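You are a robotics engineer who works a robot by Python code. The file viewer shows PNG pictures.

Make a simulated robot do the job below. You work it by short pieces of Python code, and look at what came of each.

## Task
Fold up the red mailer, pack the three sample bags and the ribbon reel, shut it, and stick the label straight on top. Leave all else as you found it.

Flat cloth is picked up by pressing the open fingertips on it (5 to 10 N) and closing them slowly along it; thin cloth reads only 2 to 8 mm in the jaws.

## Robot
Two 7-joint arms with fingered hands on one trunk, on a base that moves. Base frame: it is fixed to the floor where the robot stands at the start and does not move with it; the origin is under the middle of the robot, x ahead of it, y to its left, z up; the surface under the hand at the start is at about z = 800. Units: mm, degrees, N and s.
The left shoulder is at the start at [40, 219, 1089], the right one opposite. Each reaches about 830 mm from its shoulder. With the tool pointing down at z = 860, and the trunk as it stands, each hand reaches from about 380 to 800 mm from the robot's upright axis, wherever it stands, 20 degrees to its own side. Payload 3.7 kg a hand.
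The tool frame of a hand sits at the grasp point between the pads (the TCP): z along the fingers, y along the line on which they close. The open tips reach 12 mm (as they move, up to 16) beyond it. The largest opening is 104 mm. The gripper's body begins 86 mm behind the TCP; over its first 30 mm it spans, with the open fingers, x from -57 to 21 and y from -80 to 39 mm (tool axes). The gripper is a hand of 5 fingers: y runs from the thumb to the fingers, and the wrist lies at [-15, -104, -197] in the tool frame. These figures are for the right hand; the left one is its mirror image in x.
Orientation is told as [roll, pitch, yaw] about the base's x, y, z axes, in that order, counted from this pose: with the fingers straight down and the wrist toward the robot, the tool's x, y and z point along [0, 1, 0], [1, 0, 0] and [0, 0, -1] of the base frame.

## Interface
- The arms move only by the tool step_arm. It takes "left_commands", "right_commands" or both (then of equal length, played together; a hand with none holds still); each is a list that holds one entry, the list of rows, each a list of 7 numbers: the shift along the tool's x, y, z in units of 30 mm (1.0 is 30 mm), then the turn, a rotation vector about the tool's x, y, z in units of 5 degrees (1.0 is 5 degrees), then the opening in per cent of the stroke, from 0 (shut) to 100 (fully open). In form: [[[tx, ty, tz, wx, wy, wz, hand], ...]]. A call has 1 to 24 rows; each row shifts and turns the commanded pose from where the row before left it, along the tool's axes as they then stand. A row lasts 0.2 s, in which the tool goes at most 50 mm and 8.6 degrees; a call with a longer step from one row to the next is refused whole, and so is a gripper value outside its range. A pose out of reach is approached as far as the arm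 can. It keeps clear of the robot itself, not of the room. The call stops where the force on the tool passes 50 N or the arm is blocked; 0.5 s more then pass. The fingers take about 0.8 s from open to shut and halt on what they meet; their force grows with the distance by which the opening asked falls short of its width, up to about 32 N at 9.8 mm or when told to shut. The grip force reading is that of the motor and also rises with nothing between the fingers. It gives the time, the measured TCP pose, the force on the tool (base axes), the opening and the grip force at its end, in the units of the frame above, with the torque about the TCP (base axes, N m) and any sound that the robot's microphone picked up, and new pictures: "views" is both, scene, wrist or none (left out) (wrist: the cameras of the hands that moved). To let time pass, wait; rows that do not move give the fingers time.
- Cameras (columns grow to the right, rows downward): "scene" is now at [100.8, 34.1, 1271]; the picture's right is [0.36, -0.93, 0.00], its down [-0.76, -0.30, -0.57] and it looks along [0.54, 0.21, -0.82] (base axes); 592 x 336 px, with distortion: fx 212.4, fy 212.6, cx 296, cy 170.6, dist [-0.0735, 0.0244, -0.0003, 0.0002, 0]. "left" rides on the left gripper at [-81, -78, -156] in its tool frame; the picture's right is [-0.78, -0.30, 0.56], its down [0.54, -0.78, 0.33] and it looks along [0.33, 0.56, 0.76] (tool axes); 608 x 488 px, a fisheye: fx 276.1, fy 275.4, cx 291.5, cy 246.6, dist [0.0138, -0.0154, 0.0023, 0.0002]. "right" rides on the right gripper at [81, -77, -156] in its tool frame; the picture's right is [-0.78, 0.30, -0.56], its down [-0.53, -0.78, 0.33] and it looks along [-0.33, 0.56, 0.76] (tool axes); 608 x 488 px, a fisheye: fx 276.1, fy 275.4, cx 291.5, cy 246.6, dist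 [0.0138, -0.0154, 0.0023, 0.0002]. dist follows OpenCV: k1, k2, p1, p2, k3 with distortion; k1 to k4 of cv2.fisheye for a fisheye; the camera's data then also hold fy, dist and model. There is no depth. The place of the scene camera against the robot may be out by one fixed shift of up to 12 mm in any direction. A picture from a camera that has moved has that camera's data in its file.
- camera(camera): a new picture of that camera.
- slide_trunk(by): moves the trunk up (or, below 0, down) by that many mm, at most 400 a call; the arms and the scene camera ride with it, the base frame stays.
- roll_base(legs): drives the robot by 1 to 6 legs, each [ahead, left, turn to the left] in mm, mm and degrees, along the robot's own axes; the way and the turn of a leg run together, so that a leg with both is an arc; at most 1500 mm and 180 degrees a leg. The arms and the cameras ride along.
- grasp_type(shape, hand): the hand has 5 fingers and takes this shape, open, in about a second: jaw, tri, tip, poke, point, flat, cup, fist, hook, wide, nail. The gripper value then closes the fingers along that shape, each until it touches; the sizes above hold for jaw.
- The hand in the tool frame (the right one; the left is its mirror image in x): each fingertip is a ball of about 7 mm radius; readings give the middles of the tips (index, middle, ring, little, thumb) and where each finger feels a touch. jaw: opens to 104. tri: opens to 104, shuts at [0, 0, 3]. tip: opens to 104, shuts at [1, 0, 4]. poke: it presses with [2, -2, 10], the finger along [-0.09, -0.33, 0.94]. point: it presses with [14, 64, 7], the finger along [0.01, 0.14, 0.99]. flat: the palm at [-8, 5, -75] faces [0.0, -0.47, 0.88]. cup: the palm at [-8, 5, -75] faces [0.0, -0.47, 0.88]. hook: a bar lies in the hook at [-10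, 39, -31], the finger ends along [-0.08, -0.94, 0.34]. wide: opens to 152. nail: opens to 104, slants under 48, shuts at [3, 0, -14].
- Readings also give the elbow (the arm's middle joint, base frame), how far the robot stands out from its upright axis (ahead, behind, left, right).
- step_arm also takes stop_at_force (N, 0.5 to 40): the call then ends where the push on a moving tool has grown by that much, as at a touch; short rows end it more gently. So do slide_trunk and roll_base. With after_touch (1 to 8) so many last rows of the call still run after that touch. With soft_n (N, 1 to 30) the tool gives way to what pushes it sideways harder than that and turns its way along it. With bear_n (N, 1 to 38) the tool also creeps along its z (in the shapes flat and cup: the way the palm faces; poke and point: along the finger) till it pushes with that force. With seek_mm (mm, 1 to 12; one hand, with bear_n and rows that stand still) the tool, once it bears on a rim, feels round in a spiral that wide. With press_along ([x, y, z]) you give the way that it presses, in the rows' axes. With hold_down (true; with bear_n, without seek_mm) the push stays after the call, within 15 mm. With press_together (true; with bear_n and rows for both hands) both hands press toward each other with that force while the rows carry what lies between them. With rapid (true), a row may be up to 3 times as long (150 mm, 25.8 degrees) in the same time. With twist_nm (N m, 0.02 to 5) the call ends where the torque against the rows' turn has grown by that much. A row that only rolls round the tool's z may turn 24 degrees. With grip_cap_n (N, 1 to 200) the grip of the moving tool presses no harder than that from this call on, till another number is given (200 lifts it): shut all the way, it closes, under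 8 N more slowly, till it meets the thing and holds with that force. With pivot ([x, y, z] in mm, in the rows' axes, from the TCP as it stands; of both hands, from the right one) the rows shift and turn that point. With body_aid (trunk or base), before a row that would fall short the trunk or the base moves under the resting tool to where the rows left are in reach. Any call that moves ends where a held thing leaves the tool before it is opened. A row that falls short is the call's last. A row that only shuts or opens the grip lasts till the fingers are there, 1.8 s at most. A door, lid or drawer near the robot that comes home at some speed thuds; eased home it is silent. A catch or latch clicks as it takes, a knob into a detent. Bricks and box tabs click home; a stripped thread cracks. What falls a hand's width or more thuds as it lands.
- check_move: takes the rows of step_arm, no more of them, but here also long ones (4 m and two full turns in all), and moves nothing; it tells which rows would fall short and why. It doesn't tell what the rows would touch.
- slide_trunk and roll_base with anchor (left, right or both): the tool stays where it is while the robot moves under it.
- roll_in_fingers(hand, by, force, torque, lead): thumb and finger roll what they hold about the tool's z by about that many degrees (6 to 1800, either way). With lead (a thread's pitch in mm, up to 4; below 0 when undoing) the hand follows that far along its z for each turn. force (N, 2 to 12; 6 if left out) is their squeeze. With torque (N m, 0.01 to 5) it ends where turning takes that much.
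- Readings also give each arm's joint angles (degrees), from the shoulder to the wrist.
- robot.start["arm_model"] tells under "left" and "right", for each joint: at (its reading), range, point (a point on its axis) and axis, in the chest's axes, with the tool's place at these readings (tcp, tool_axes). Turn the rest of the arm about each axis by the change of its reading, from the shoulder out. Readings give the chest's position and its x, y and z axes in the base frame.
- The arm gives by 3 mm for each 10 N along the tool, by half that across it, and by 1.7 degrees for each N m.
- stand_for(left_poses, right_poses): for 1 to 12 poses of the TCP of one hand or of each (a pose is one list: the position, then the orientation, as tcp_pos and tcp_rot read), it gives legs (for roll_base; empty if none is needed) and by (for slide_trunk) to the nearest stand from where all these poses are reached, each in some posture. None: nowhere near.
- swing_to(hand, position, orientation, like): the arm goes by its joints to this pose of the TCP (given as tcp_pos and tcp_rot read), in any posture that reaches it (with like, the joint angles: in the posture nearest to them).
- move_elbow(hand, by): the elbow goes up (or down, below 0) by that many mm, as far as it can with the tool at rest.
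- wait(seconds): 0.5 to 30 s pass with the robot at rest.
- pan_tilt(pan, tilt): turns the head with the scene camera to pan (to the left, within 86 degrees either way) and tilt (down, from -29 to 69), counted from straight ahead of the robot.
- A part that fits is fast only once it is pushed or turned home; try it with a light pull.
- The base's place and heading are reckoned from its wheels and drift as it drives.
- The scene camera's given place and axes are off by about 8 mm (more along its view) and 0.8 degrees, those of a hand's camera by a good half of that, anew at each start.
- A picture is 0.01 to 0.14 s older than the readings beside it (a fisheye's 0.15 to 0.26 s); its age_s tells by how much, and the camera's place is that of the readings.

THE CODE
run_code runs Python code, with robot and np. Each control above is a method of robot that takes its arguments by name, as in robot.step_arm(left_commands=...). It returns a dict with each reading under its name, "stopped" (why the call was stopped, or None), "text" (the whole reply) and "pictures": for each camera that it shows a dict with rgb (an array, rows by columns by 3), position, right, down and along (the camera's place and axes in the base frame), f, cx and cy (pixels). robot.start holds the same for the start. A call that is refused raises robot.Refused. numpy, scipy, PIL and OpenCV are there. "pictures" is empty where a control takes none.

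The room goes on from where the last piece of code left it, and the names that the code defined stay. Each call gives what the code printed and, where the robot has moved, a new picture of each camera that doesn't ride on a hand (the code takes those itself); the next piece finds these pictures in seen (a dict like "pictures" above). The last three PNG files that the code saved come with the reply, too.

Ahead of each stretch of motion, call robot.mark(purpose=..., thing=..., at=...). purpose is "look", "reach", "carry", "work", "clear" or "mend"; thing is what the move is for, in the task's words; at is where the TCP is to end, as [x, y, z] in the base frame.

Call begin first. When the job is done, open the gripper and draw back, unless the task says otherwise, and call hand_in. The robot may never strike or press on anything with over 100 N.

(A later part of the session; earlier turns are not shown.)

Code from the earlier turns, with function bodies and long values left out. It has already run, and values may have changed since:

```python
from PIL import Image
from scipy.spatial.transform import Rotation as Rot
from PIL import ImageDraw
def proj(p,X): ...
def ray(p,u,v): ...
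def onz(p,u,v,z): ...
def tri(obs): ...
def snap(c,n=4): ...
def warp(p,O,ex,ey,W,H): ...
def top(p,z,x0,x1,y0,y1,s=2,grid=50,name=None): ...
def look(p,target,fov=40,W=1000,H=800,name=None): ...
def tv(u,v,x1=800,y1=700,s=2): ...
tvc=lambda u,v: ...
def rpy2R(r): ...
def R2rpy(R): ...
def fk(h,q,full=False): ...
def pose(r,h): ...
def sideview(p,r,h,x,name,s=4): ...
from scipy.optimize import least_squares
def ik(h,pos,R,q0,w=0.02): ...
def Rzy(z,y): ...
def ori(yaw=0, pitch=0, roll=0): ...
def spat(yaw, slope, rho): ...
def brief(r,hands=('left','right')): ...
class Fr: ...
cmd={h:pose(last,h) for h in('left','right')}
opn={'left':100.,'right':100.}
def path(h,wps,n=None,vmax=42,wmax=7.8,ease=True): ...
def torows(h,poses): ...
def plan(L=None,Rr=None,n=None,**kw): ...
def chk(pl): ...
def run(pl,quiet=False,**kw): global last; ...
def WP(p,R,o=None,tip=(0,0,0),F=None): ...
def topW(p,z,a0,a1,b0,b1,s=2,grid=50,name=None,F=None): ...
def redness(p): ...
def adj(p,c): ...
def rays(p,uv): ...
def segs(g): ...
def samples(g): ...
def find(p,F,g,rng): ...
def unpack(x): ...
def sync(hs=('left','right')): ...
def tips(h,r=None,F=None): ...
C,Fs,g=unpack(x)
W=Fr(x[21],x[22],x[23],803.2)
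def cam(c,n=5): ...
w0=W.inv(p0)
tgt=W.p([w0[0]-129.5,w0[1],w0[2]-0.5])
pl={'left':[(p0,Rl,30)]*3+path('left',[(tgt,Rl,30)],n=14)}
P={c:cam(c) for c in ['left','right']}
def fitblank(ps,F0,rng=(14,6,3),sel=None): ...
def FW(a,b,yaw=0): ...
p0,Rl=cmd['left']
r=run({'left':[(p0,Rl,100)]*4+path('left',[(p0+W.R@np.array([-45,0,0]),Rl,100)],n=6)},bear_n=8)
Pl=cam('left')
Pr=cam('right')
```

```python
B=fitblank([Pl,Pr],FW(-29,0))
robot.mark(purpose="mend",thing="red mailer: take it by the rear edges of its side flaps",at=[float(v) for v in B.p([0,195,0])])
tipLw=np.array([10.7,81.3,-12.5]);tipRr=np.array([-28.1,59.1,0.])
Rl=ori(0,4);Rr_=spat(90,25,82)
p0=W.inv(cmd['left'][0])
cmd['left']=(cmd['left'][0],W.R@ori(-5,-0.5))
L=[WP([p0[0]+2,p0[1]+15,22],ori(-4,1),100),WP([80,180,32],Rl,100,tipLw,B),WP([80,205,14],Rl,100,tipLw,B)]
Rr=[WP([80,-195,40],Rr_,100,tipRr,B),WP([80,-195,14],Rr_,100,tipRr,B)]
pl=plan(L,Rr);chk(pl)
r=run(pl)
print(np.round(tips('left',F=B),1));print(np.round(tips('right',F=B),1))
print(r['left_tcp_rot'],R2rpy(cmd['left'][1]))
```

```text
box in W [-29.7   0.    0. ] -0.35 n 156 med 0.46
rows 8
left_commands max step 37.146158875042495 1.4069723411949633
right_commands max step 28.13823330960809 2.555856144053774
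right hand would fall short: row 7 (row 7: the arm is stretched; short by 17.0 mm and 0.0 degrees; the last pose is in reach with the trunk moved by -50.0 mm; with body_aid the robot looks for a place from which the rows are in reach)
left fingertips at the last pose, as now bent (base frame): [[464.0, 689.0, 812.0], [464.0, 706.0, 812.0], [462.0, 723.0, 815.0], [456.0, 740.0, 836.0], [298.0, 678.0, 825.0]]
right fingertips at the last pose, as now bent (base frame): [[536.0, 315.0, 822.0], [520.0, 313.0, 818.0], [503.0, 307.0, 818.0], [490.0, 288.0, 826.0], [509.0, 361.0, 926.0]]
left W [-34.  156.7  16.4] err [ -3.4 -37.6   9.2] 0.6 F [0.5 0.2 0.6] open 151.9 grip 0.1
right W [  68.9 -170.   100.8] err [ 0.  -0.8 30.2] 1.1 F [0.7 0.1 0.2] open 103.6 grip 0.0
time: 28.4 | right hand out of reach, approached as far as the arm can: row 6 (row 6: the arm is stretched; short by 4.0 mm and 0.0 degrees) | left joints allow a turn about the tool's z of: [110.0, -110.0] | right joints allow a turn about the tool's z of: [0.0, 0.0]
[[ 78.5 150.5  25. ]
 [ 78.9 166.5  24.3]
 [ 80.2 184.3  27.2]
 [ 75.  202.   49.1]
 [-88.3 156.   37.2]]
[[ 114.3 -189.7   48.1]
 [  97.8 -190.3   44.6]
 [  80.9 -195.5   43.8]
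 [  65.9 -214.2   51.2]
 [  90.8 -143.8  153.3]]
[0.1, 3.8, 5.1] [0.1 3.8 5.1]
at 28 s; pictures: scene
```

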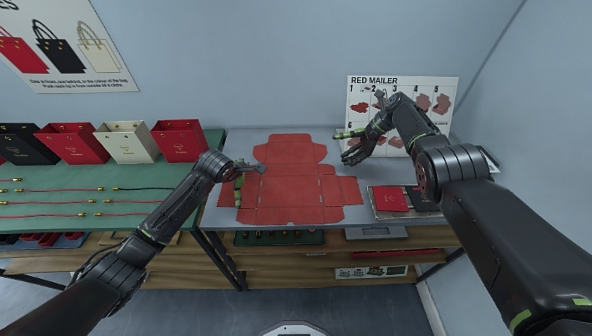

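```python
r=robot.slide_trunk(by=-55,anchor='both');last=r;brief(r);sync()
def ok(pl):
    n=len(next(iter(pl.values())))
    rows={h+'_commands':[torows(h,ps[:24])] for h,ps in pl.items()}
    t=robot.check_move(**rows)['text'];good=t.startswith('every row is in reach')
    if not good: print('CHECK:',t)
    return good
def go(L=None,Rr=None,n=None,vmax=42,wmax=7.8,ease=True,**kw):
    pl=plan(L,Rr,n=n,vmax=vmax,wmax=wmax,ease=ease)
    if not ok(pl): raise Exception('not in reach')
    return run(pl,**kw)
r=go([WP([80,200,15],Rl,100,tipLw,B),WP([80,205,11],Rl,100,tipLw,B)],[WP([80,-195,11],Rr_,100,tipRr,B)],n=5)
print(np.round(tips('left',F=B),1));print(np.round(tips('right',F=B),1));print(r['right_joint angles'])
Pl=cam('left');Pr=cam('right')
Image.fromarray(Pl['rgb']).save('a.png');Image.fromarray(Pr['rgb']).save('b.png')
```

```text
t 29.9 stopped None
  left pos [385.9, 648.4, 820.1] rot [0.0, 3.9, 5.2] F [0.4, 0.2, -0.8] open 151.9 grip 0.1
  right pos [520.4, 335.2, 905.2] rot [17.9, 64.1, -64.3] F [0.0, 0.0, -0.4] open 103.6 grip 0.0
left W [-30.  194.1   3.4] err [ 0.6 -0.2 -0.8] 0.2 F [ 0.1  1.  -0.2] open 151.9 grip 0.1
right W [  67.7 -169.7   68.4] err [-1.2 -0.5  0.8] 0.4 F [-0.1  0.4  0. ] open 103.6 grip 0.0
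time: 31.9 | left joints allow a turn about the tool's z of: [110.0, -70.0] | right joints allow a turn about the tool's z of: [0.0, -110.0]
[[ 82.4 188.8  11.8]
 [ 82.6 204.8  11.1]
 [ 83.7 222.6  14.1]
 [ 78.3 240.2  36. ]
 [-84.5 192.5  24.3]]
[[ 112.4 -189.9   15.7]
 [  95.9 -190.4   12.4]
 [  78.9 -195.5   11.8]
 [  63.9 -214.    19.6]
 [  90.4 -143.   120.8]]
[70.5, 10.4, -16.7, 22.2, 47.8, -88.9, 80.4]
at 32 s; pictures: scene, a.png, b.png
```

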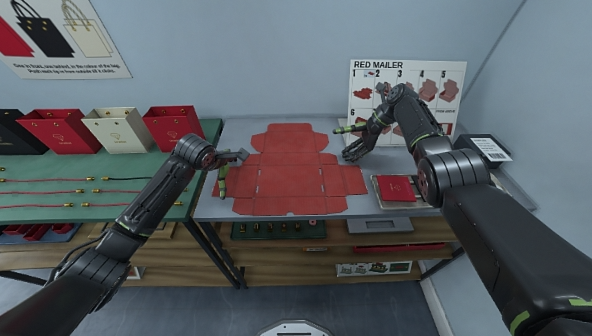

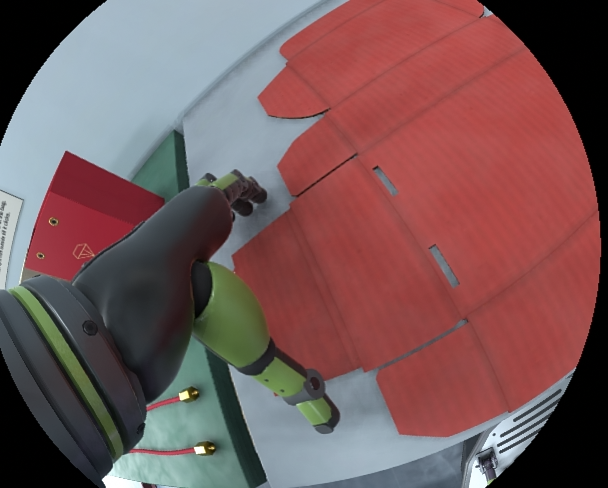

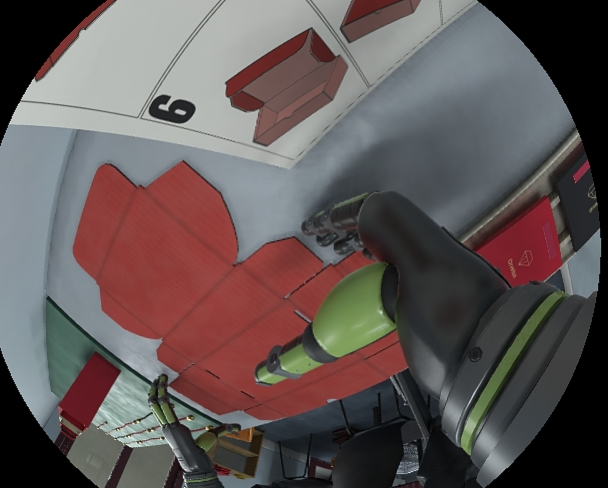

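```python
def rel(h,d,o=None,R=None,F=None):
    F=F or W
    return (cmd[h][0]+F.R@np.array(d,float),cmd[h][1] if R is None else R,o)
def touch(r=None):
    r=r or last
    for h in('left','right'):
        t=r.get(h+'_touch')
        if t is not None: print(h,'touch',t)
r=go([rel('left',[-4,0,-8])],[rel('right',[-1,0,-8])],n=3)
print(np.round(tips('left',F=B),1));print(np.round(tips('right',F=B),1))
```

```text
left W [-34.5 193.4  -3.5] err [ 0.1 -0.9  0.3] 0.2 F [-0.3 -0.3  0.9] open 152.0 grip 0.1
right W [  65.6 -172.3   61.4] err [-2.2 -3.1  1.8] 0.5 F [-0.3 -0.1  0.3] open 103.6 grip 0.0
time: 32.9 | left_touch: [-, [7.7, 87.1, -6.5], -, -, -] | left joints allow a turn about the tool's z of: [110.0, -120.0] | right joints allow a turn about the tool's z of: [0.0, -100.0]
[[ 77.9 188.1   5.1]
 [ 78.1 204.1   4.4]
 [ 79.2 221.9   7.3]
 [ 73.8 239.5  29.2]
 [-89.  191.8  17.3]]
[[ 110.3 -192.4    8.6]
 [  93.8 -192.9    5.4]
 [  76.8 -198.     4.8]
 [  61.8 -216.6   12.5]
 [  88.3 -145.7  113.9]]
at 33 s; pictures: scene
```

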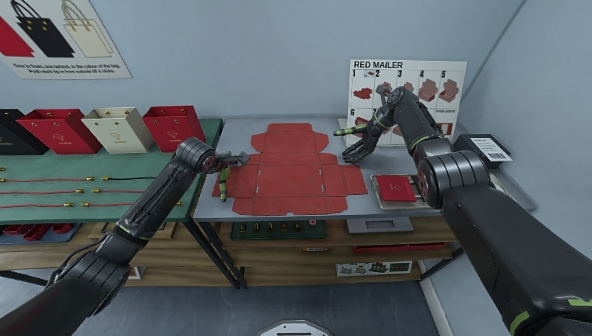

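```python
r=go([rel('left',[-3,0,-3])],[rel('right',[0,2,-4])],n=2)
print(np.round(tips('left',F=B),1));print(np.round(tips('right',F=B),1))
```

```text
left W [-36.2 194.   -5.8] err [ 1.3 -0.4  1. ] 0.7 F [ 1.  -0.5  1.8] open 152.0 grip 0.1
right W [  64.9 -171.1   59. ] err [-2.9 -3.9  3.4] 0.3 F [-0.2 -1.3  4.4] open 103.1 grip 0.0
time: 33.7 | left_touch: [-, [8.9, 89.7, -7.3], -, -, -] | right_touch: [-, [-14.7, 64.9, 4.3], [-31.0, 61.2, 7.5], -, -] | left joints allow a turn about the tool's z of: [110.0, -130.0] | right joints allow a turn about the tool's z of: [0.0, -100.0]
[[ 76.  188.5   3.5]
 [ 77.6 205.5   4.3]
 [ 77.4 222.3   5.8]
 [ 71.8 239.9  27.6]
 [-90.9 192.5  14.2]]
[[ 109.6 -191.5    6.3]
 [  92.8 -191.7    4.3]
 [  77.2 -195.2    3.8]
 [  61.1 -215.6   10.3]
 [  87.6 -144.2  111.3]]
at 34 s; pictures: scene
```

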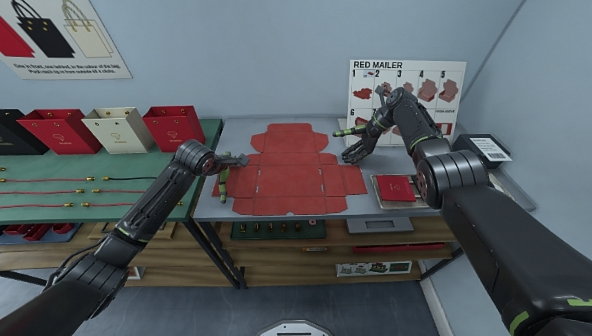

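```python
robot.mark(purpose="work",thing="red mailer: draw it over the table edge",at=[float(v) for v in W.p([-145,194,-6])])
r=go([rel('left',[-55,0,-0.5])],[rel('right',[-55,0,0])],n=7)
print(np.round(tips('left'),1));print(np.round(tips('right'),1))
Pl=cam('left');Pr=cam('right')
topW(Pr,0,-300,330,-300,300,1.5,name='b.png');
B=fitblank([Pl,Pr],FW(-73,0))
```

```text
left W [-90.6 194.7  -3.1] err [1.9 0.4 4.2] 0.9 F [1.2 0.2 3.7] open 152.0 grip 0.1
right W [  10.4 -167.5   60.7] err [-2.4 -0.3  5.1] 0.6 F [ 1.9 -0.8  7.3] open 103.8 grip 0.0
time: 35.6 | left_touch: [-, [8.9, 86.5, -7.6], -, -, -] | right_touch: [-, [-16.3, 65.7, 4.0], [-32.1, 63.3, 7.3], -, -] | left joints allow a turn about the tool's z of: [200.0, -50.0] | right joints allow a turn about the tool's z of: [30.0, -130.0]
[[  -6.7  187.3    8.2]
 [  -6.9  205.1    5. ]
 [  -5.5  222.5    8.8]
 [ -11.   240.2   30.6]
 [-174.   193.7   16.6]]
[[  24.7 -188.6    8.2]
 [   8.4 -189.4    4.6]
 [  -8.6 -193.9    5.1]
 [ -24.  -212.5   11.8]
 [   2.  -141.1  112.9]]
box in W [-74.5  -0.5   0. ] 0.28 n 98 med 1.2
at 36 s; pictures: scene, b.png
```

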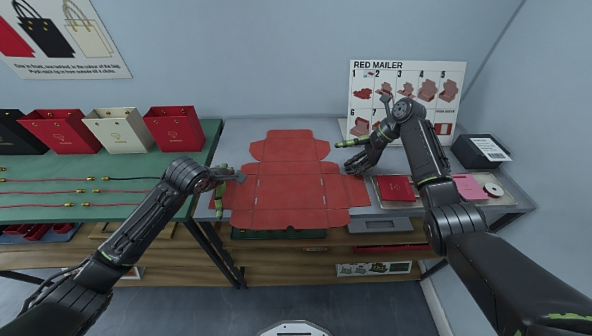

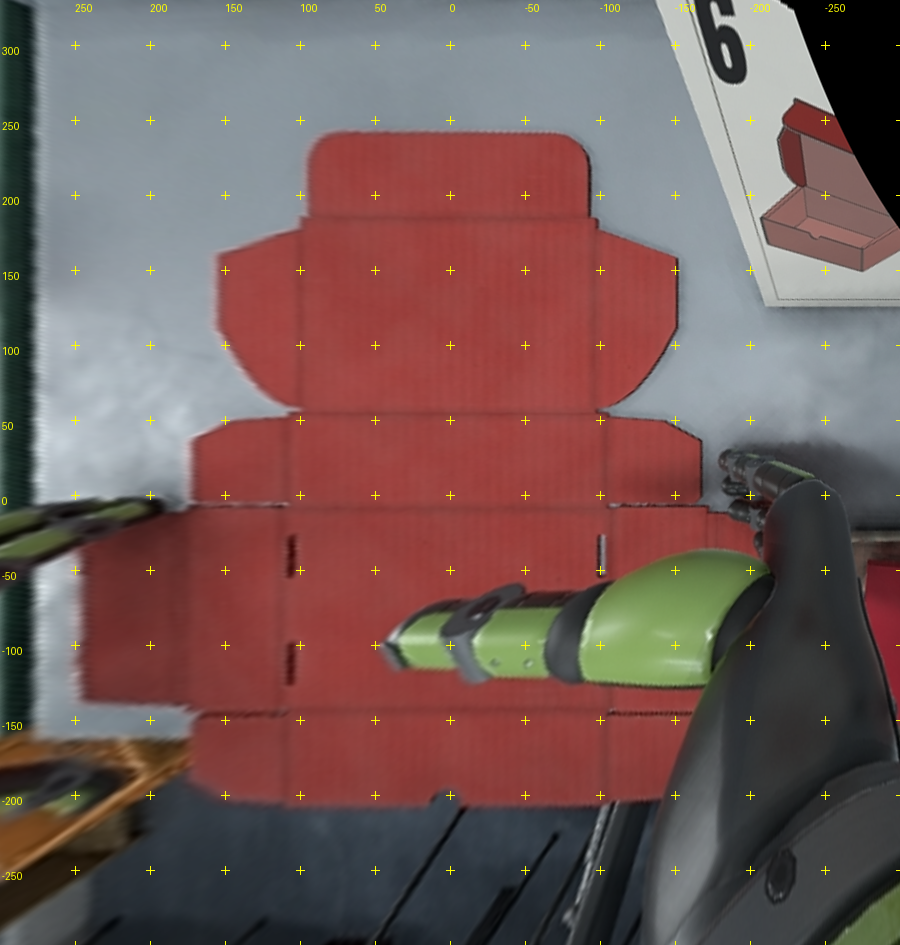

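```python
r=go([rel('left',[-55,0,0])],[rel('right',[-55,0,1])],n=7)
print(np.round(tips('left'),1));print(np.round(tips('right'),1))
Pl=cam('left');Pr=cam('right')
topW(Pr,0,-300,230,-300,300,1.5,name='b.png');topW(Pl,0,-300,230,-300,300,1.5,name='a.png');
B=fitblank([Pl],FW(-129.5,0));B=fitblank([Pr],FW(-129.5,0));B=fitblank([Pl,Pr],FW(-129.5,0))
```

```text
left W [-146.6  195.    -5. ] err [0.9 0.7 2.3] 1.1 F [ 2.  -0.1  4.1] open 152.0 grip 0.2
right W [ -43.2 -166.9   60.4] err [-1.1  0.3  3.8] 0.5 F [1.9 0.  7.8] open 104.1 grip 0.1
time: 37.5 | left_touch: [-, [8.7, 86.3, -7.0], -, -, -] | right_touch: [-, [-16.1, 66.4, 5.2], [-31.5, 63.5, 7.0], -, -] | left joints allow a turn about the tool's z of: [220.0, -40.0] | right joints allow a turn about the tool's z of: [60.0, -160.0]
[[ -62.8  187.6    6.5]
 [ -62.9  205.3    3.4]
 [ -61.5  222.8    7.2]
 [ -67.1  240.5   29. ]
 [-230.   194.    14.4]]
[[ -28.9 -187.9    7.8]
 [ -45.2 -188.7    4.2]
 [ -60.9 -191.5    2.9]
 [ -77.6 -211.7   11.4]
 [ -51.6 -140.6  112.7]]
box in W [-131.4   -1.8    0. ] 0.09 n 40 med 0.16
box in W [-130.8    4.3    0. ] -0.35 n 55 med 0.72
box in W [-130.9   -0.8    0. ] 0.04 n 105 med 0.58
at 37 s; pictures: scene, b.png, a.png
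```

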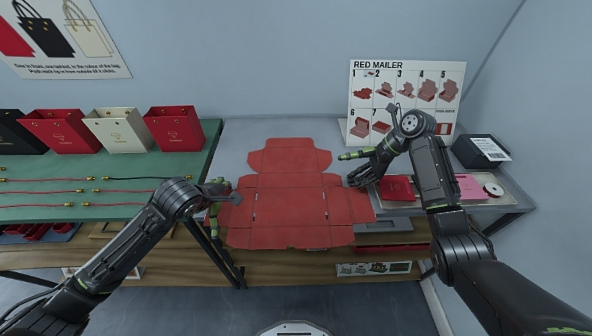

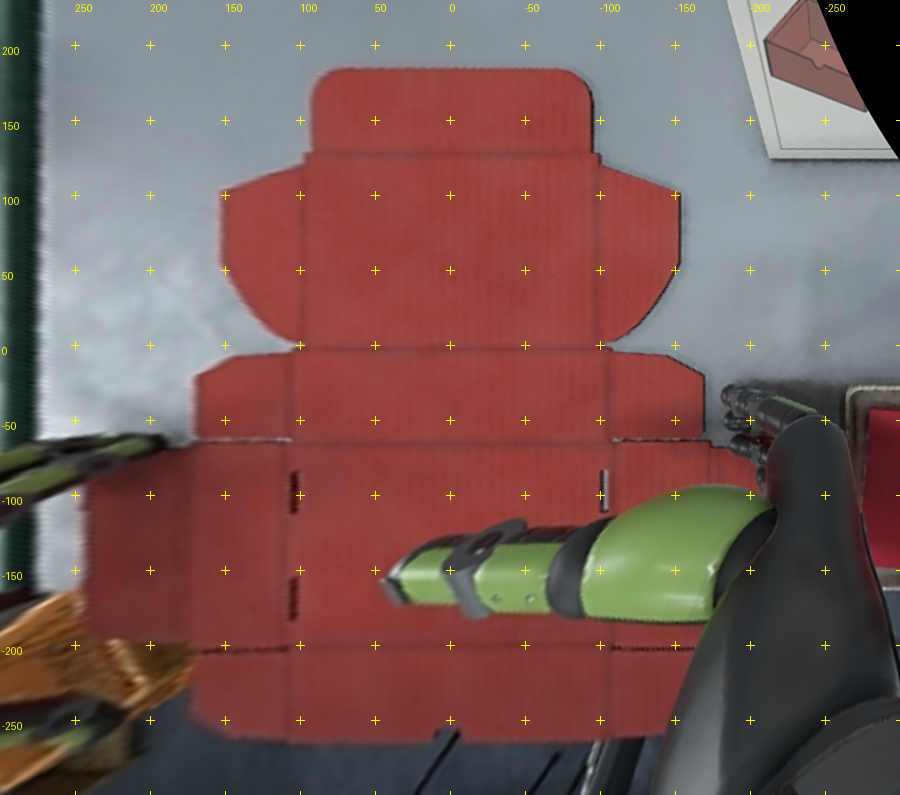

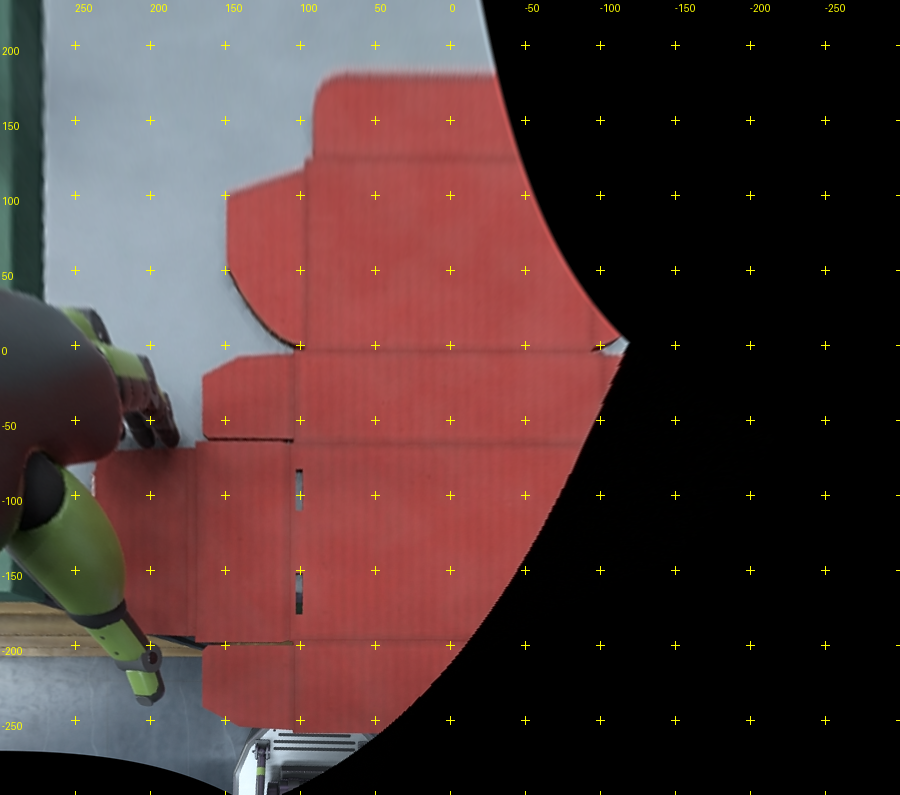

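```python
def mir(P_,sa=1,sb=1): return [(a*sa,b*sb) for a,b in P_]
PAN={} # name:(parent, hinge point, outward dir, polygon)
PAN['base']=(None,None,None,[(-66.5,-108.5),(66.5,-108.5),(66.5,108.5),(-66.5,108.5)])
PAN['F']=('base',(-66.5,0),(-1,0),[(-66.5,-105),(-129.5,-105),(-129.5,105),(-66.5,105)])
PAN['K']=('base',(66.5,0),(1,0),mir(PAN['F'][3],-1))
PAN['lid']=('K',(129.5,0),(1,0),[(129.5,-97.5),(259,-97.5),(259,97.5),(129.5,97.5)])
PAN['tuck']=('lid',(259,0),(1,0),[(259,-93),(300,-93),(311,-87),(316,-74),(316,74),(311,87),(300,93),(259,93)])
for n,sb in(('L',1),('R',-1)):
    ear=[(-69.5,105),(-127,105),(-124.5,142),(-111.5,167),(-72,167),(-69.5,163)]
    PAN['eF'+n]=('F',(0,105*sb),(0,sb),mir(ear,1,sb));PAN['eK'+n]=('K',(0,105*sb),(0,sb),mir(ear,-1,sb))
    PAN['o'+n]=('base',(0,108.5*sb),(0,sb),mir([(-67.5,108.5),(67.5,108.5),(67.5,171.5),(-67.5,171.5)],1,sb))
    PAN['s'+n]=('o'+n,(0,171.5*sb),(0,sb),mir([(-64,171.5),(64,171.5),(64,177.5),(-64,177.5)],1,sb))
    PAN['i'+n]=('s'+n,(0,177.5*sb),(0,sb),mir([(-64,177.5),(64,177.5),(61,239),(-61,239)],1,sb))
    PAN['d'+n]=('lid',(0,97.5*sb),(0,sb),mir([(132,97.5),(134,111),(148,129),(166,143),(186,152),(233,152),(252,99),(252,97.5)],1,sb))
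def panels(A,tilt=0,edge=-31.5):
    T={};out={}
    for n,(par,hp,dr,poly) in PAN.items():
        if par is None:
            R=Rot.from_rotvec([0,-np.radians(tilt),0]).as_matrix();p=np.array([edge,0,-1.5]);T[n]=(R,p-R@p)
        else:
            ax=np.cross([dr[0],dr[1],0],[0,0,1]);R=Rot.from_rotvec(ax*np.radians(A.get(n,0))).as_matrix();p=np.array([hp[0],hp[1],-0.8])
            Rp,tp=T[par];T[n]=(Rp@R,Rp@(p-R@p)+tp)
        R,t=T[n];out[n]=np.c_[np.array(poly),np.full(len(poly),-0.8)]@R.T+t
    return out,T
def pdist(X,poly):
    n=np.cross(poly[1]-poly[0],poly[2]-poly[0]);n/=np.linalg.norm(n);h=(X-poly[0])@n;ins=np.ones(len(X),bool);dm=np.full(len(X),1e9);c=poly.mean(0)
    for a,b in zip(poly,np.roll(poly,-1,0)):
        e=b-a;m=np.cross(n,e);m*=np.sign(m@(c-a));ins&=((X-a)@m>=0)
        t=np.clip((X-a)@e/(e@e),0,1);dm=np.minimum(dm,np.linalg.norm(X-a-t[:,None]*e,axis=1))
    return np.where(ins,np.abs(h),dm)
TIPS={0:[[6,7,4],[-11,7,4],[-27,8,0],[-42,10,-12],[0,-8,3]],32:[[5.6,23,3.6],[-10.9,22.5,4.5],[-26.5,22.4,.1],[-42.7,24.9,-11.8],[0,-23.9,3.4]],
      104:[[6,58,3.2],[-11,58.8,4.2],[-28,59,0],[-43,57.5,-19.5],[0,-59.3,1.7]],152:[[6,83.6,-13],[-10.7,81.3,-12.5],[-28,79.4,-13.8],[-44.8,74,-33],[1.8,-82.7,-14]]}
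def tipsat(mm):
    ks=sorted(TIPS);A=np.array([TIPS[k] for k in ks],float)
    return np.array([[np.interp(mm,ks,A[:,i,j]) for j in range(3)] for i in range(5)])
def handmodel(h,mm=None,T=None):
    if T is None: T=tipsat(mm)
    else: T=np.array(T,float)*([-1,1,1] if h=='left' else 1)
    S=[]
    def cap(n,a,b,r0,r1,k):
        for t in np.linspace(0,1,k): S.append((n,np.array(a,float)*(1-t)+np.array(b,float)*t,r0*(1-t)+r1*t))
    for i,(n,m,L_) in enumerate((('idx',(10,35,-76),88),('mid',(-10,35,-76),89),('ring',(-29,33,-78),87),('lit',(-46,28,-84),78))):
        m=np.array(m,float);c=T[i]-m;l=np.linalg.norm(c);o=np.array([0,c[2],-c[1]])/l
        pip=m+0.53*c+o*0.43*np.sqrt(max(L_**2-l*l,4))
        cap(n+'P',m,pip,10,9,6);cap(n,pip,T[i],8.5,6.8,7)
    b=np.array([4,-20,-90.]);c=T[4]-b;l=np.linalg.norm(c);o=-np.array([0,c[2],-c[1]])/l;k=0.43*np.sqrt(max(101**2-l*l,4))
    cap('then',b,b+0.28*c+o*k*.5,19,20,3);m=b+0.52*c+o*k;cap('thbP',b+0.28*c+o*k*.5,m,18,11,4);cap('thb',m,T[4],11,7,7)
    for x_ in(8,-15,-42): cap('palm',(x_*.6-6,-50,-125),(x_,33,-80),18,15,8)
    cap('wrist',(-15,-62,-140),(-15,-90,-178),32,33,3);S.append(('wrist',np.array([-15,-104,-197.]),46))
    S.append(('cam',np.array([85,-84,-168.]),27));cap('cam',(70,-85,-170),(10,-85,-170),10,10,4)
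    X=np.array([s[1] for s in S])*([-1,1,1] if h=='left' else 1)
    return [s[0] for s in S],X,np.array([s[2] for s in S])
def boxd(X,lo,hi): 
    d=np.maximum(np.array(lo)-X,X-np.array(hi));return np.linalg.norm(np.maximum(d,0),axis=1)+np.minimum(d.max(1),0)
def clear(h,ps,mm,A=None,F=None,tilt=0,thr=8,other=None,T=None):
    N_,X,r=handmodel(h,mm,T);X=ps[0]+X@ps[1].T;out=[];Xw=W.inv(X)
    D={'table':boxd(Xw,[-162.5,-800,-22],[340,270,-2.3]),'tray':boxd(Xw,[-152,-730,-2],[-20,-262,28]),'green':boxd(Xw,[-185,283,-10],[340,1400,20]),
       'card':pdist(Xw,np.array([[126,-211,0],[126,-615,0],[262,-615,268],[262,-211,268.]]))}
    if A is not None:
        Xb=(F or B).inv(X)
        for n,poly in panels(A,tilt)[0].items(): D[n]=pdist(Xb,poly)-0.8
    if other is not None:
        N2,X2,r2=handmodel(other[0],other[2]);X2=other[1][0]+X2@other[1][1].T
        D['other']=(np.linalg.norm(X[:,None]-X2[None],axis=2)-r2).min(1)
    for n,d in D.items():
        d=d-r;i=d.argmin()
        if d[i]<thr: out.append(f'{n}:{N_[i]} {d[i]:.0f}')
    return ', '.join(out)
def overlay(p,A,F=None,tilt=0,s=2,name=None,col=(255,255,0)):
    F=F or B;im=Image.fromarray(p['rgb']);im=im.resize((int(im.width*s),int(im.height*s)),Image.BICUBIC);d=ImageDraw.Draw(im)
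    for n,poly in panels(A,tilt)[0].items():
        for a,b in zip(poly,np.roll(poly,-1,0)):
            uv=proj(p,F.p(a+np.linspace(0,1,9)[:,None]*(b-a)))
            if uv.min()>-5000: d.line([tuple((q+.5)*s-.5) for q in uv],fill=col)
    if name: im.save(name)
    return im
B=FW(-131,-1,0)
def arcK(th,r=52,off=7.5): 
    t=np.radians(th);return [66.5+r*np.cos(t)+off*np.sin(t),r*np.sin(t)-off*np.cos(t)-0.8]
holdL=WP([-32,-2,11],ori(-8),24,F=B)
for th,yaw,sl,rho in((17,92,-8,80),(35,97,-8,66),(55,102,-5,52),(75,106,2,40),(95,110,9,29),(110,111,13,23),(120,112,15,20)):
    a,z=arcK(th);w=WP([a,-88,z],spat(yaw,sl,rho),100,tipRr,B)
    print(th,clear('right',w,104,{'K':th},other=('left',holdL,36),thr=10),'| L:',clear('left',holdL,36,{'K':th},thr=12))
    Rc=np.array(last['chest axes']).T;q,e,er=ik('right',Rc.T@(w[0]-last['chest position']),Rc.T@w[1],np.array(last['right_joint angles']));print('    ',np.round(q),round(e,1))
for b_,sl in((-185,20),(-140,6),(-88,-8)):
    print(b_,clear('right',WP([119,b_,8],spat(91,sl,80),100,tipRr,B),104,{'K':-8},tilt=18,thr=12))
```

```text
17 table:litP -7, K:lit -0, lid:mid 1, eKR:ringP -10, dR:idxP 1 | L: table:mid 2, base:mid -0, F:thb 4
     [ 48.   8.   1.  45.  66. -94.  80.] 0.0
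35 table:litP 4, K:lit -0, lid:mid 2, eKR:litP -9, dR:idxP 4 | L: table:mid 2, base:mid -0, F:thb 4
     [ 42.   8.   2.  57.  69. -93.  73.] 0.0
55 K:lit -0, lid:mid 4, eKR:litP -10, dR:mid 7 | L: table:mid 2, base:mid -0, F:thb 4
     [ 36.   9.   3.  69.  71. -92.  64.] 0.0
75 K:lit -0, lid:mid 5, eKR:litP -5, dR:palm 8 | L: table:mid 2, base:mid -0, F:thb 4
     [ 31.  10.   2.  80.  72. -91.  56.] 0.0
95 K:ring -0, lid:ring 6, eKR:lit -2, dR:then 6 | L: table:mid 2, base:mid -0, F:thb 4
     [ 26.  11.   2.  87.  73. -90.  45.] 0.0
110 K:ring -0, lid:ring 6, eKR:lit -2, dR:then -5 | L: table:mid 2, base:mid -0, F:thb 4, lid:palm 9
     [ 23.  12.   2.  92.  74. -89.  39.] 0.0
120 K:ring -0, lid:ring 6, eKR:lit -2, dR:then -12 | L: table:mid 2, base:mid -0, F:thb 4, K:ringP 11, lid:palm -10
     [ 21.  12.   2.  94.  74. -89.  35.] 0.0
-185 table:ring 4, tray:litP 12
-140 table:ring 4
-88 table:litP -6, eKR:palm -3
at 37 s; pictures: none, as the robot has not moved
```

```python
for th,yaw,sl,rho,b_ in((17,92,3,80,-95),(35,96,-2,66,-95),(55,101,-4,50,-95),(75,104,0,35,-95),(95,106,8,20,-95),(110,106,14,8,-95),(120,105,18,0,-95)):
    a,z=arcK(th,56);w=WP([a,b_,z],spat(yaw,sl,rho),100,tipRr,B)
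    print(th,clear('right',w,104,{'K':th},other=('left',holdL,36),thr=10))
for p_ in(0,-5,-10):
  for yw in(0,-10):
    print(p_,yw,clear('left',WP([-8,2,7],ori(yw,p_),24,[10.9,25,4.5],F=B),36,{'K':115},thr=12))
```

```text
17 table:lit 4, K:ring -1, lid:mid 2, eKR:litP -9, dR:idxP -6
35 K:ring -0, lid:mid 2, eKR:litP -9, dR:idxP 0
55 K:ring -0, lid:ring 3, eKR:litP -7, dR:mid 5
75 K:ring -0, lid:ring 3, eKR:litP -5, dR:ring 5
95 K:ring -0, lid:ring 3, eKR:lit -2, dR:ring 5
110 K:ring -0, lid:ring 3, eKR:lit -1, dR:ring 5
120 K:ring -0, lid:ring 3, eKR:lit -0, dR:ring 5
0 0 table:mid 3, base:mid 0, F:thb 4, lid:palm 5
0 -10 table:mid 3, base:mid 0, F:thb 3, lid:palm 1
-5 0 table:mid 2, base:thb -3, F:thb 1
-5 -10 table:mid 2, base:thb -3, F:thb 0, lid:palm 7
-10 0 table:mid 2, base:thb -8, F:thb 0
-10 -10 table:mid 2, base:thb -8, F:thb -1
at 37 s; pictures: none, as the robot has not moved
```

```python
robot.mark(purpose="reach",thing="red mailer: base, to tip its rear up",at=[float(v) for v in B.p([-32,-2,12])])
L=[rel('left',[4,-12,30],90),WP([-28,60,42],ori(-3,1),35,F=B),WP([-32,-2,17],ori(-3,0),24,F=B)]
Rr=[rel('right',[6,0,10]),WP([118,-190,10],spat(91,20,80),100,tipRr,B)]
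r=go(L,Rr)
r=robot.wait(seconds=0.5) if abs(r['left_opening']-36.5)>4 else r;last=r
print(r['left_fingertips']);print(np.round(tips('left',F=B),1));print(np.round(tips('right',F=B),1))
Pl=cam('left');Pr=cam('right');B=fitblank([Pl,Pr],B,(5,3))
overlay(Pr,{},name='a.png');overlay(Pl,{},name='b.png');
```

```text
left W [-162.2   -4.4   17.4] err [ 0.8 -1.4  0.4] 0.2 F [ 0.2 -0.1 -0.3] open 34.8 grip 0.1
right W [   2.5 -169.5   69.7] err [-1.6 -0.4  0.4] 0.3 F [-0.9  0.2  0.3] open 104.1 grip 0.1
time: 40.3 | left joints allow a turn about the tool's z of: [240.0, -30.0] | right joints allow a turn about the tool's z of: [30.0, -130.0]
[[-6.2, 25.4, 4.1], [11.4, 23.9, 4.0], [27.0, 25.6, 0.0], [42.2, 28.3, -11.9], [-0.7, -24.1, 2.5]]
[[ -6.2 -10.8  13.3]
 [ -6.8   6.8  13.4]
 [ -4.3  22.3  17.4]
 [ -0.9  37.4  29.3]
 [-55.3  -2.9  14.9]]
[[ 149.4 -184.2   15.8]
 [ 133.3 -185.1   11.7]
 [ 116.9 -191.    10. ]
 [ 101.6 -209.8   16.1]
 [ 123.2 -147.4  124. ]]
box in W [-131.1    0.8    0. ] 0.03 n 164 med 0.65
at 40 s; pictures: scene, a.png, b.png
```

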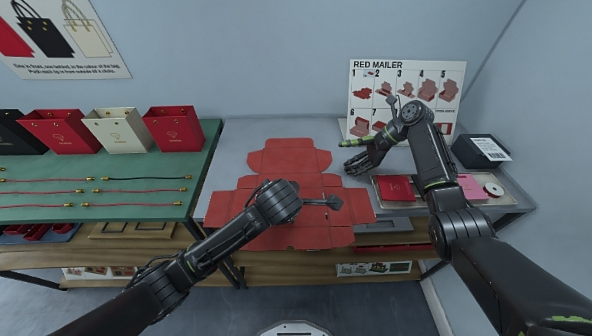

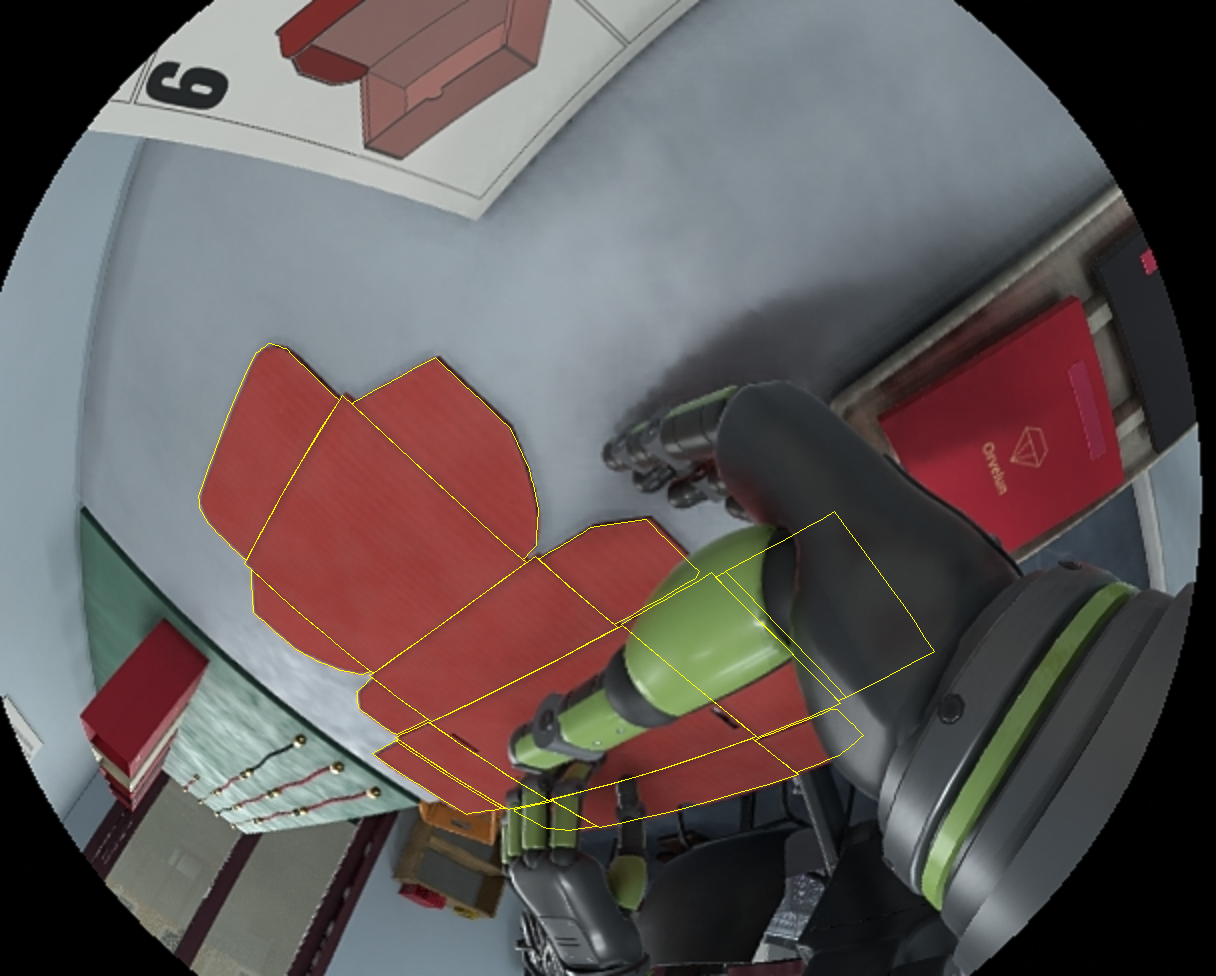

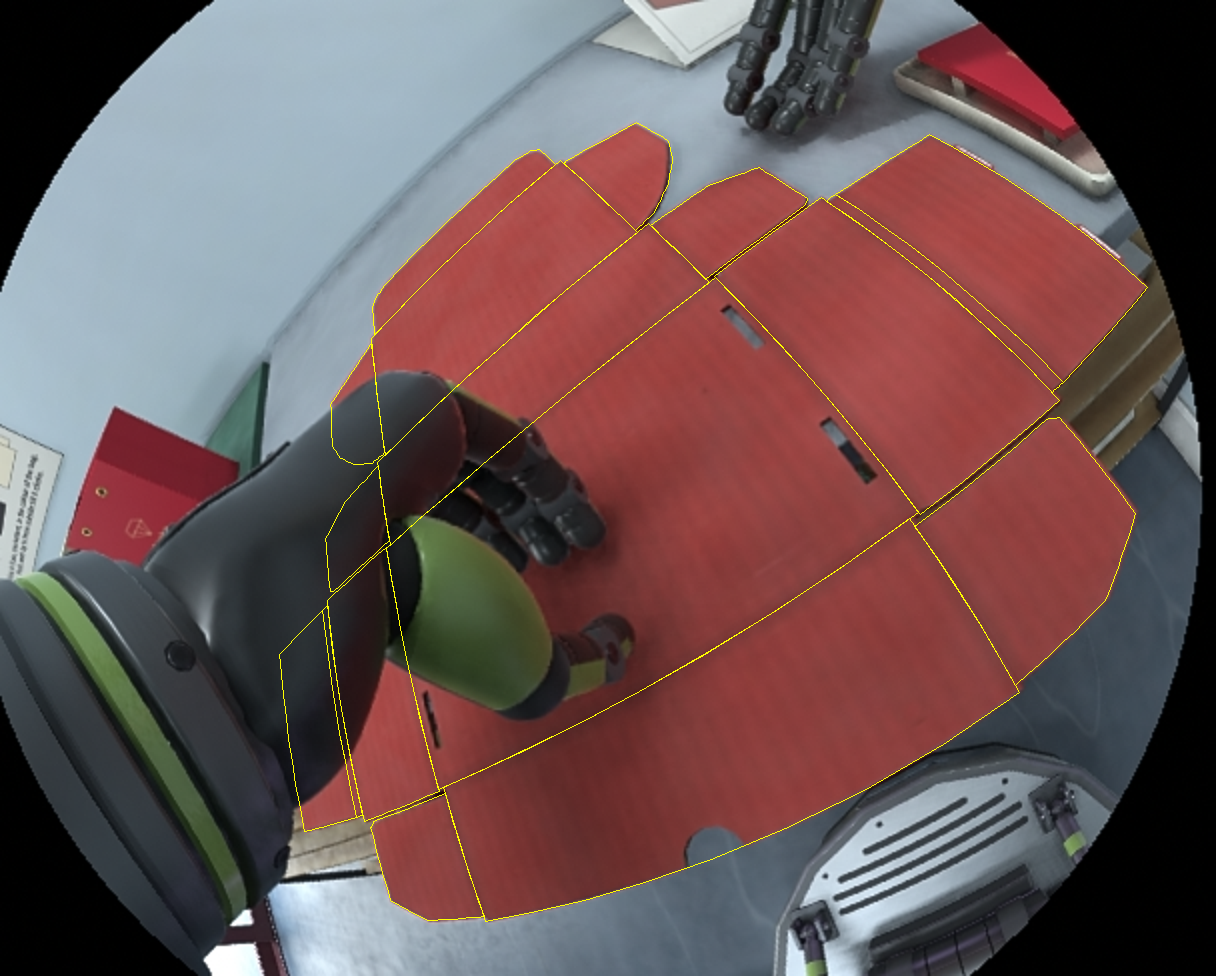

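```python
thL=np.array([-0.7,-24.1,2.5])
def seesaw(t,h=5.5,pit=-3):
    R=Rot.from_rotvec([0,-np.radians(t),0]).as_matrix();p=np.array([-31.5,0,-2.])
    return WP(p+R@(np.array([-57,-1,h])-p),R@ori(-3,pit),24,thL,B)
robot.mark(purpose="work",thing="red mailer: tip its rear up over the table edge",at=[float(v) for v in seesaw(18)[0]])
sync(['left'])
r=go([seesaw(0,7.5),seesaw(6),seesaw(12),seesaw(18)],n=9)
print(np.round(tips('left',F=B),1))
Pl=cam('left');Pr=cam('right');Ps=cam('scene')
overlay(Pr,{},tilt=18,name='a.png');overlay(Pl,{},tilt=18,name='b.png');
```

```text
left W [-169.    -0.2   11.2] err [-1.5  0.6  3. ] 0.5 F [-0.2 -1.7  5.3] open 36.8 grip 0.0
time: 42.5 | left_touch: [[-10.5, 26.5, 12.0], -, -, -, [-4.1, -29.6, 12.5]] | left joints allow a turn about the tool's z of: [290.0, -50.0]
[[-13.2  -8.6  16.5]
 [-12.    9.1  17.4]
 [-12.7  24.6  20.8]
 [-13.7  39.7  33. ]
 [-60.8   1.6  -1.6]]
at 43 s; pictures: scene, a.png, b.png
```

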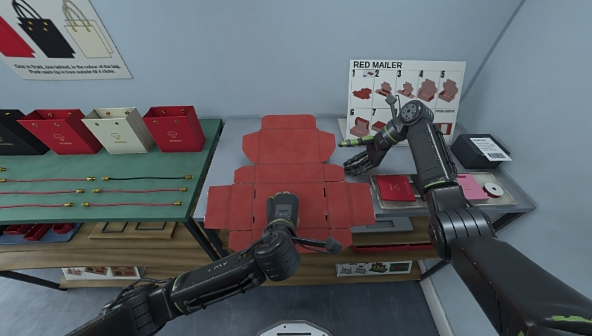

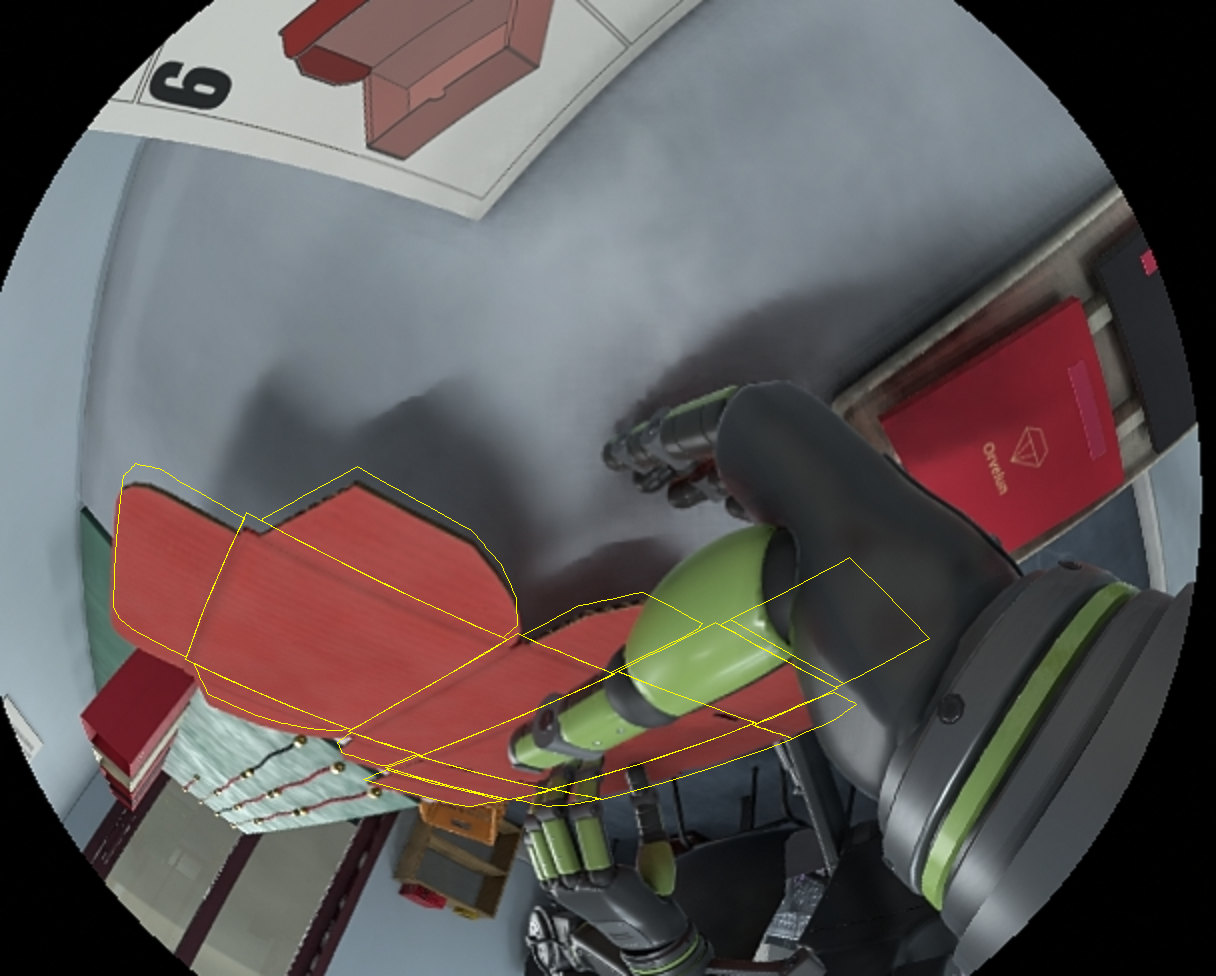

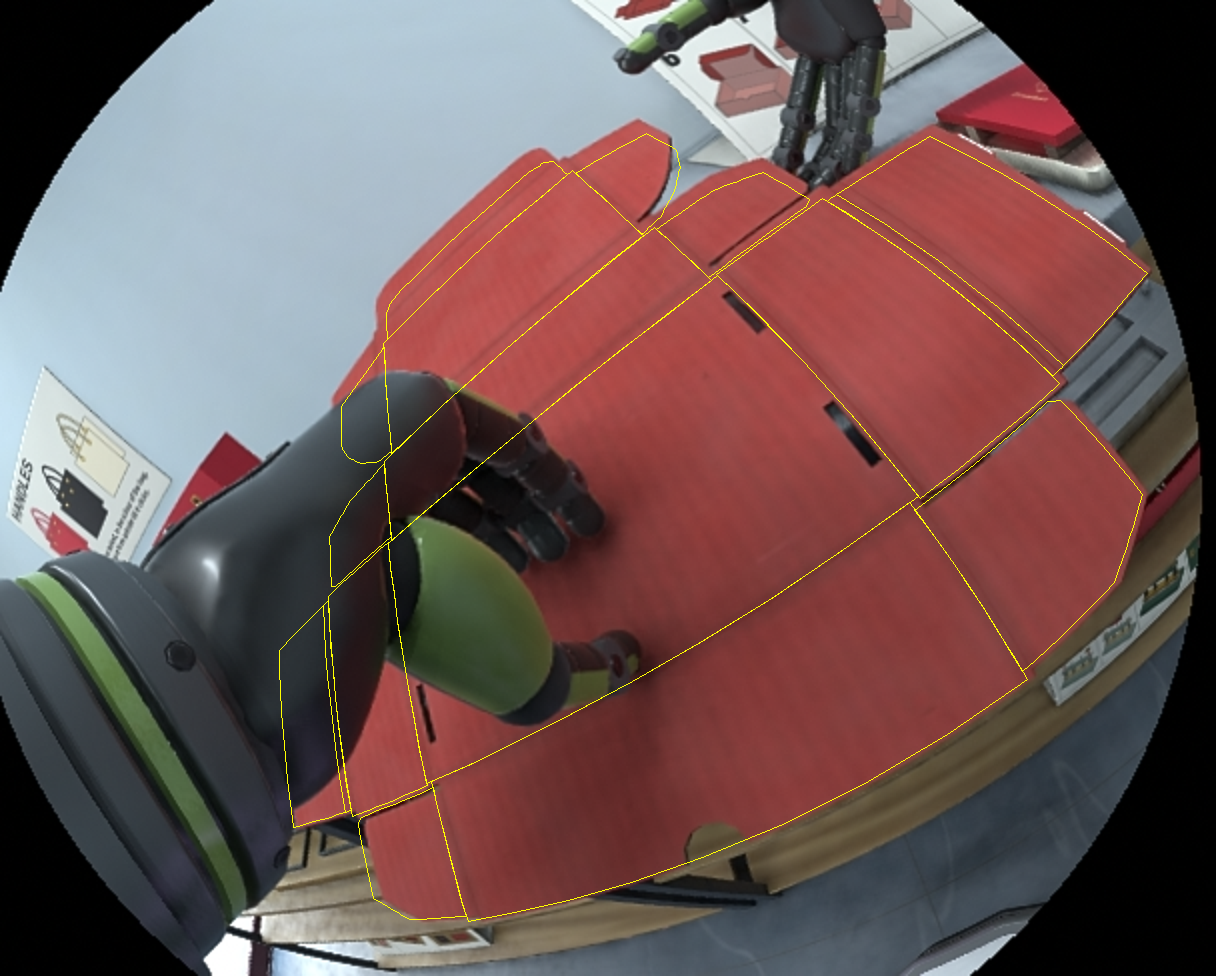

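```python
def Kp(th,yaw,sl,rho,b_=-95,r_=56):
    a,z=arcK(th,r_);return WP([a,b_,z],spat(yaw,sl,rho),100,tipRr,B)
ins=[WP([117,-150,14],spat(92,10,76),100,tipRr,B),Kp(28,94,0,72,-93)]
pl=plan(None,ins)
for p_ in pl['right']: print(clear('right',p_,104,{'K':-2},tilt=21.5,thr=6))
```

```text
eKR:palm 4
eKR:palm -3
at 43 s; pictures: none, as the robot has not moved
```

```python
robot.mark(purpose="reach",thing="red mailer: under the back wall",at=[float(v) for v in ins[-1][0]])
r=go(None,ins,n=7)
print(np.round(tips('right',F=B),1))
robot.mark(purpose="work",thing="red mailer: hold the base down",at=[float(v) for v in B.p([-32,0,11])])
r=go([seesaw(12,7),seesaw(6,7.5,-1),seesaw(0,9.5,2)],n=7)
print(np.round(tips('left',F=B),1))
Pl=cam('left');Pr=cam('right')
overlay(Pr,{'K':28},name='a.png');overlay(Pl,{'K':28},name='b.png');
```

```text
right W [ -5.  -93.3  83.1] err [-1.9 -1.8 -0.7] 0.4 F [-0.4 -0.6 -0.3] open 104.1 grip 0.0
time: 44.4 | left_touch: [[-10.2, 26.3, 12.2], [7.2, 22.9, 11.9], -, -, [-3.6, -29.4, 11.5]] | right_touch: [-, -, -, [-47.1, 16.7, -70.7], -] | right joints allow a turn about the tool's z of: [30.0, -110.0]
[[ 149.2  -89.1   29.8]
 [ 133.8  -89.4   23.5]
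 [ 118.3  -95.2   17.6]
 [ 104.3 -115.7   14.8]
 [ 107.9  -94.   139.4]]
left W [-163.6   -0.3   17.2] err [0.3 0.5 6. ] 1.4 F [-1.   1.4 12.9] open 35.9 grip 0.1
time: 46.3 | left_touch: [[-8.8, 23.3, 11.8], [9.6, 23.8, 12.8], -, -, -] | right_touch: [[10.4, 35.6, -41.8], -, -, [-46.5, 19.2, -67.4], -] | left joints allow a turn about the tool's z of: [230.0, -30.0]
[[ -8.8  -7.9  13.6]
 [ -6.1   9.   13.3]
 [ -5.5  24.5  16.8]
 [ -1.9  39.6  28.7]
 [-58.4   0.2  14.4]]
at 46 s; pictures: scene, a.png, b.png
```

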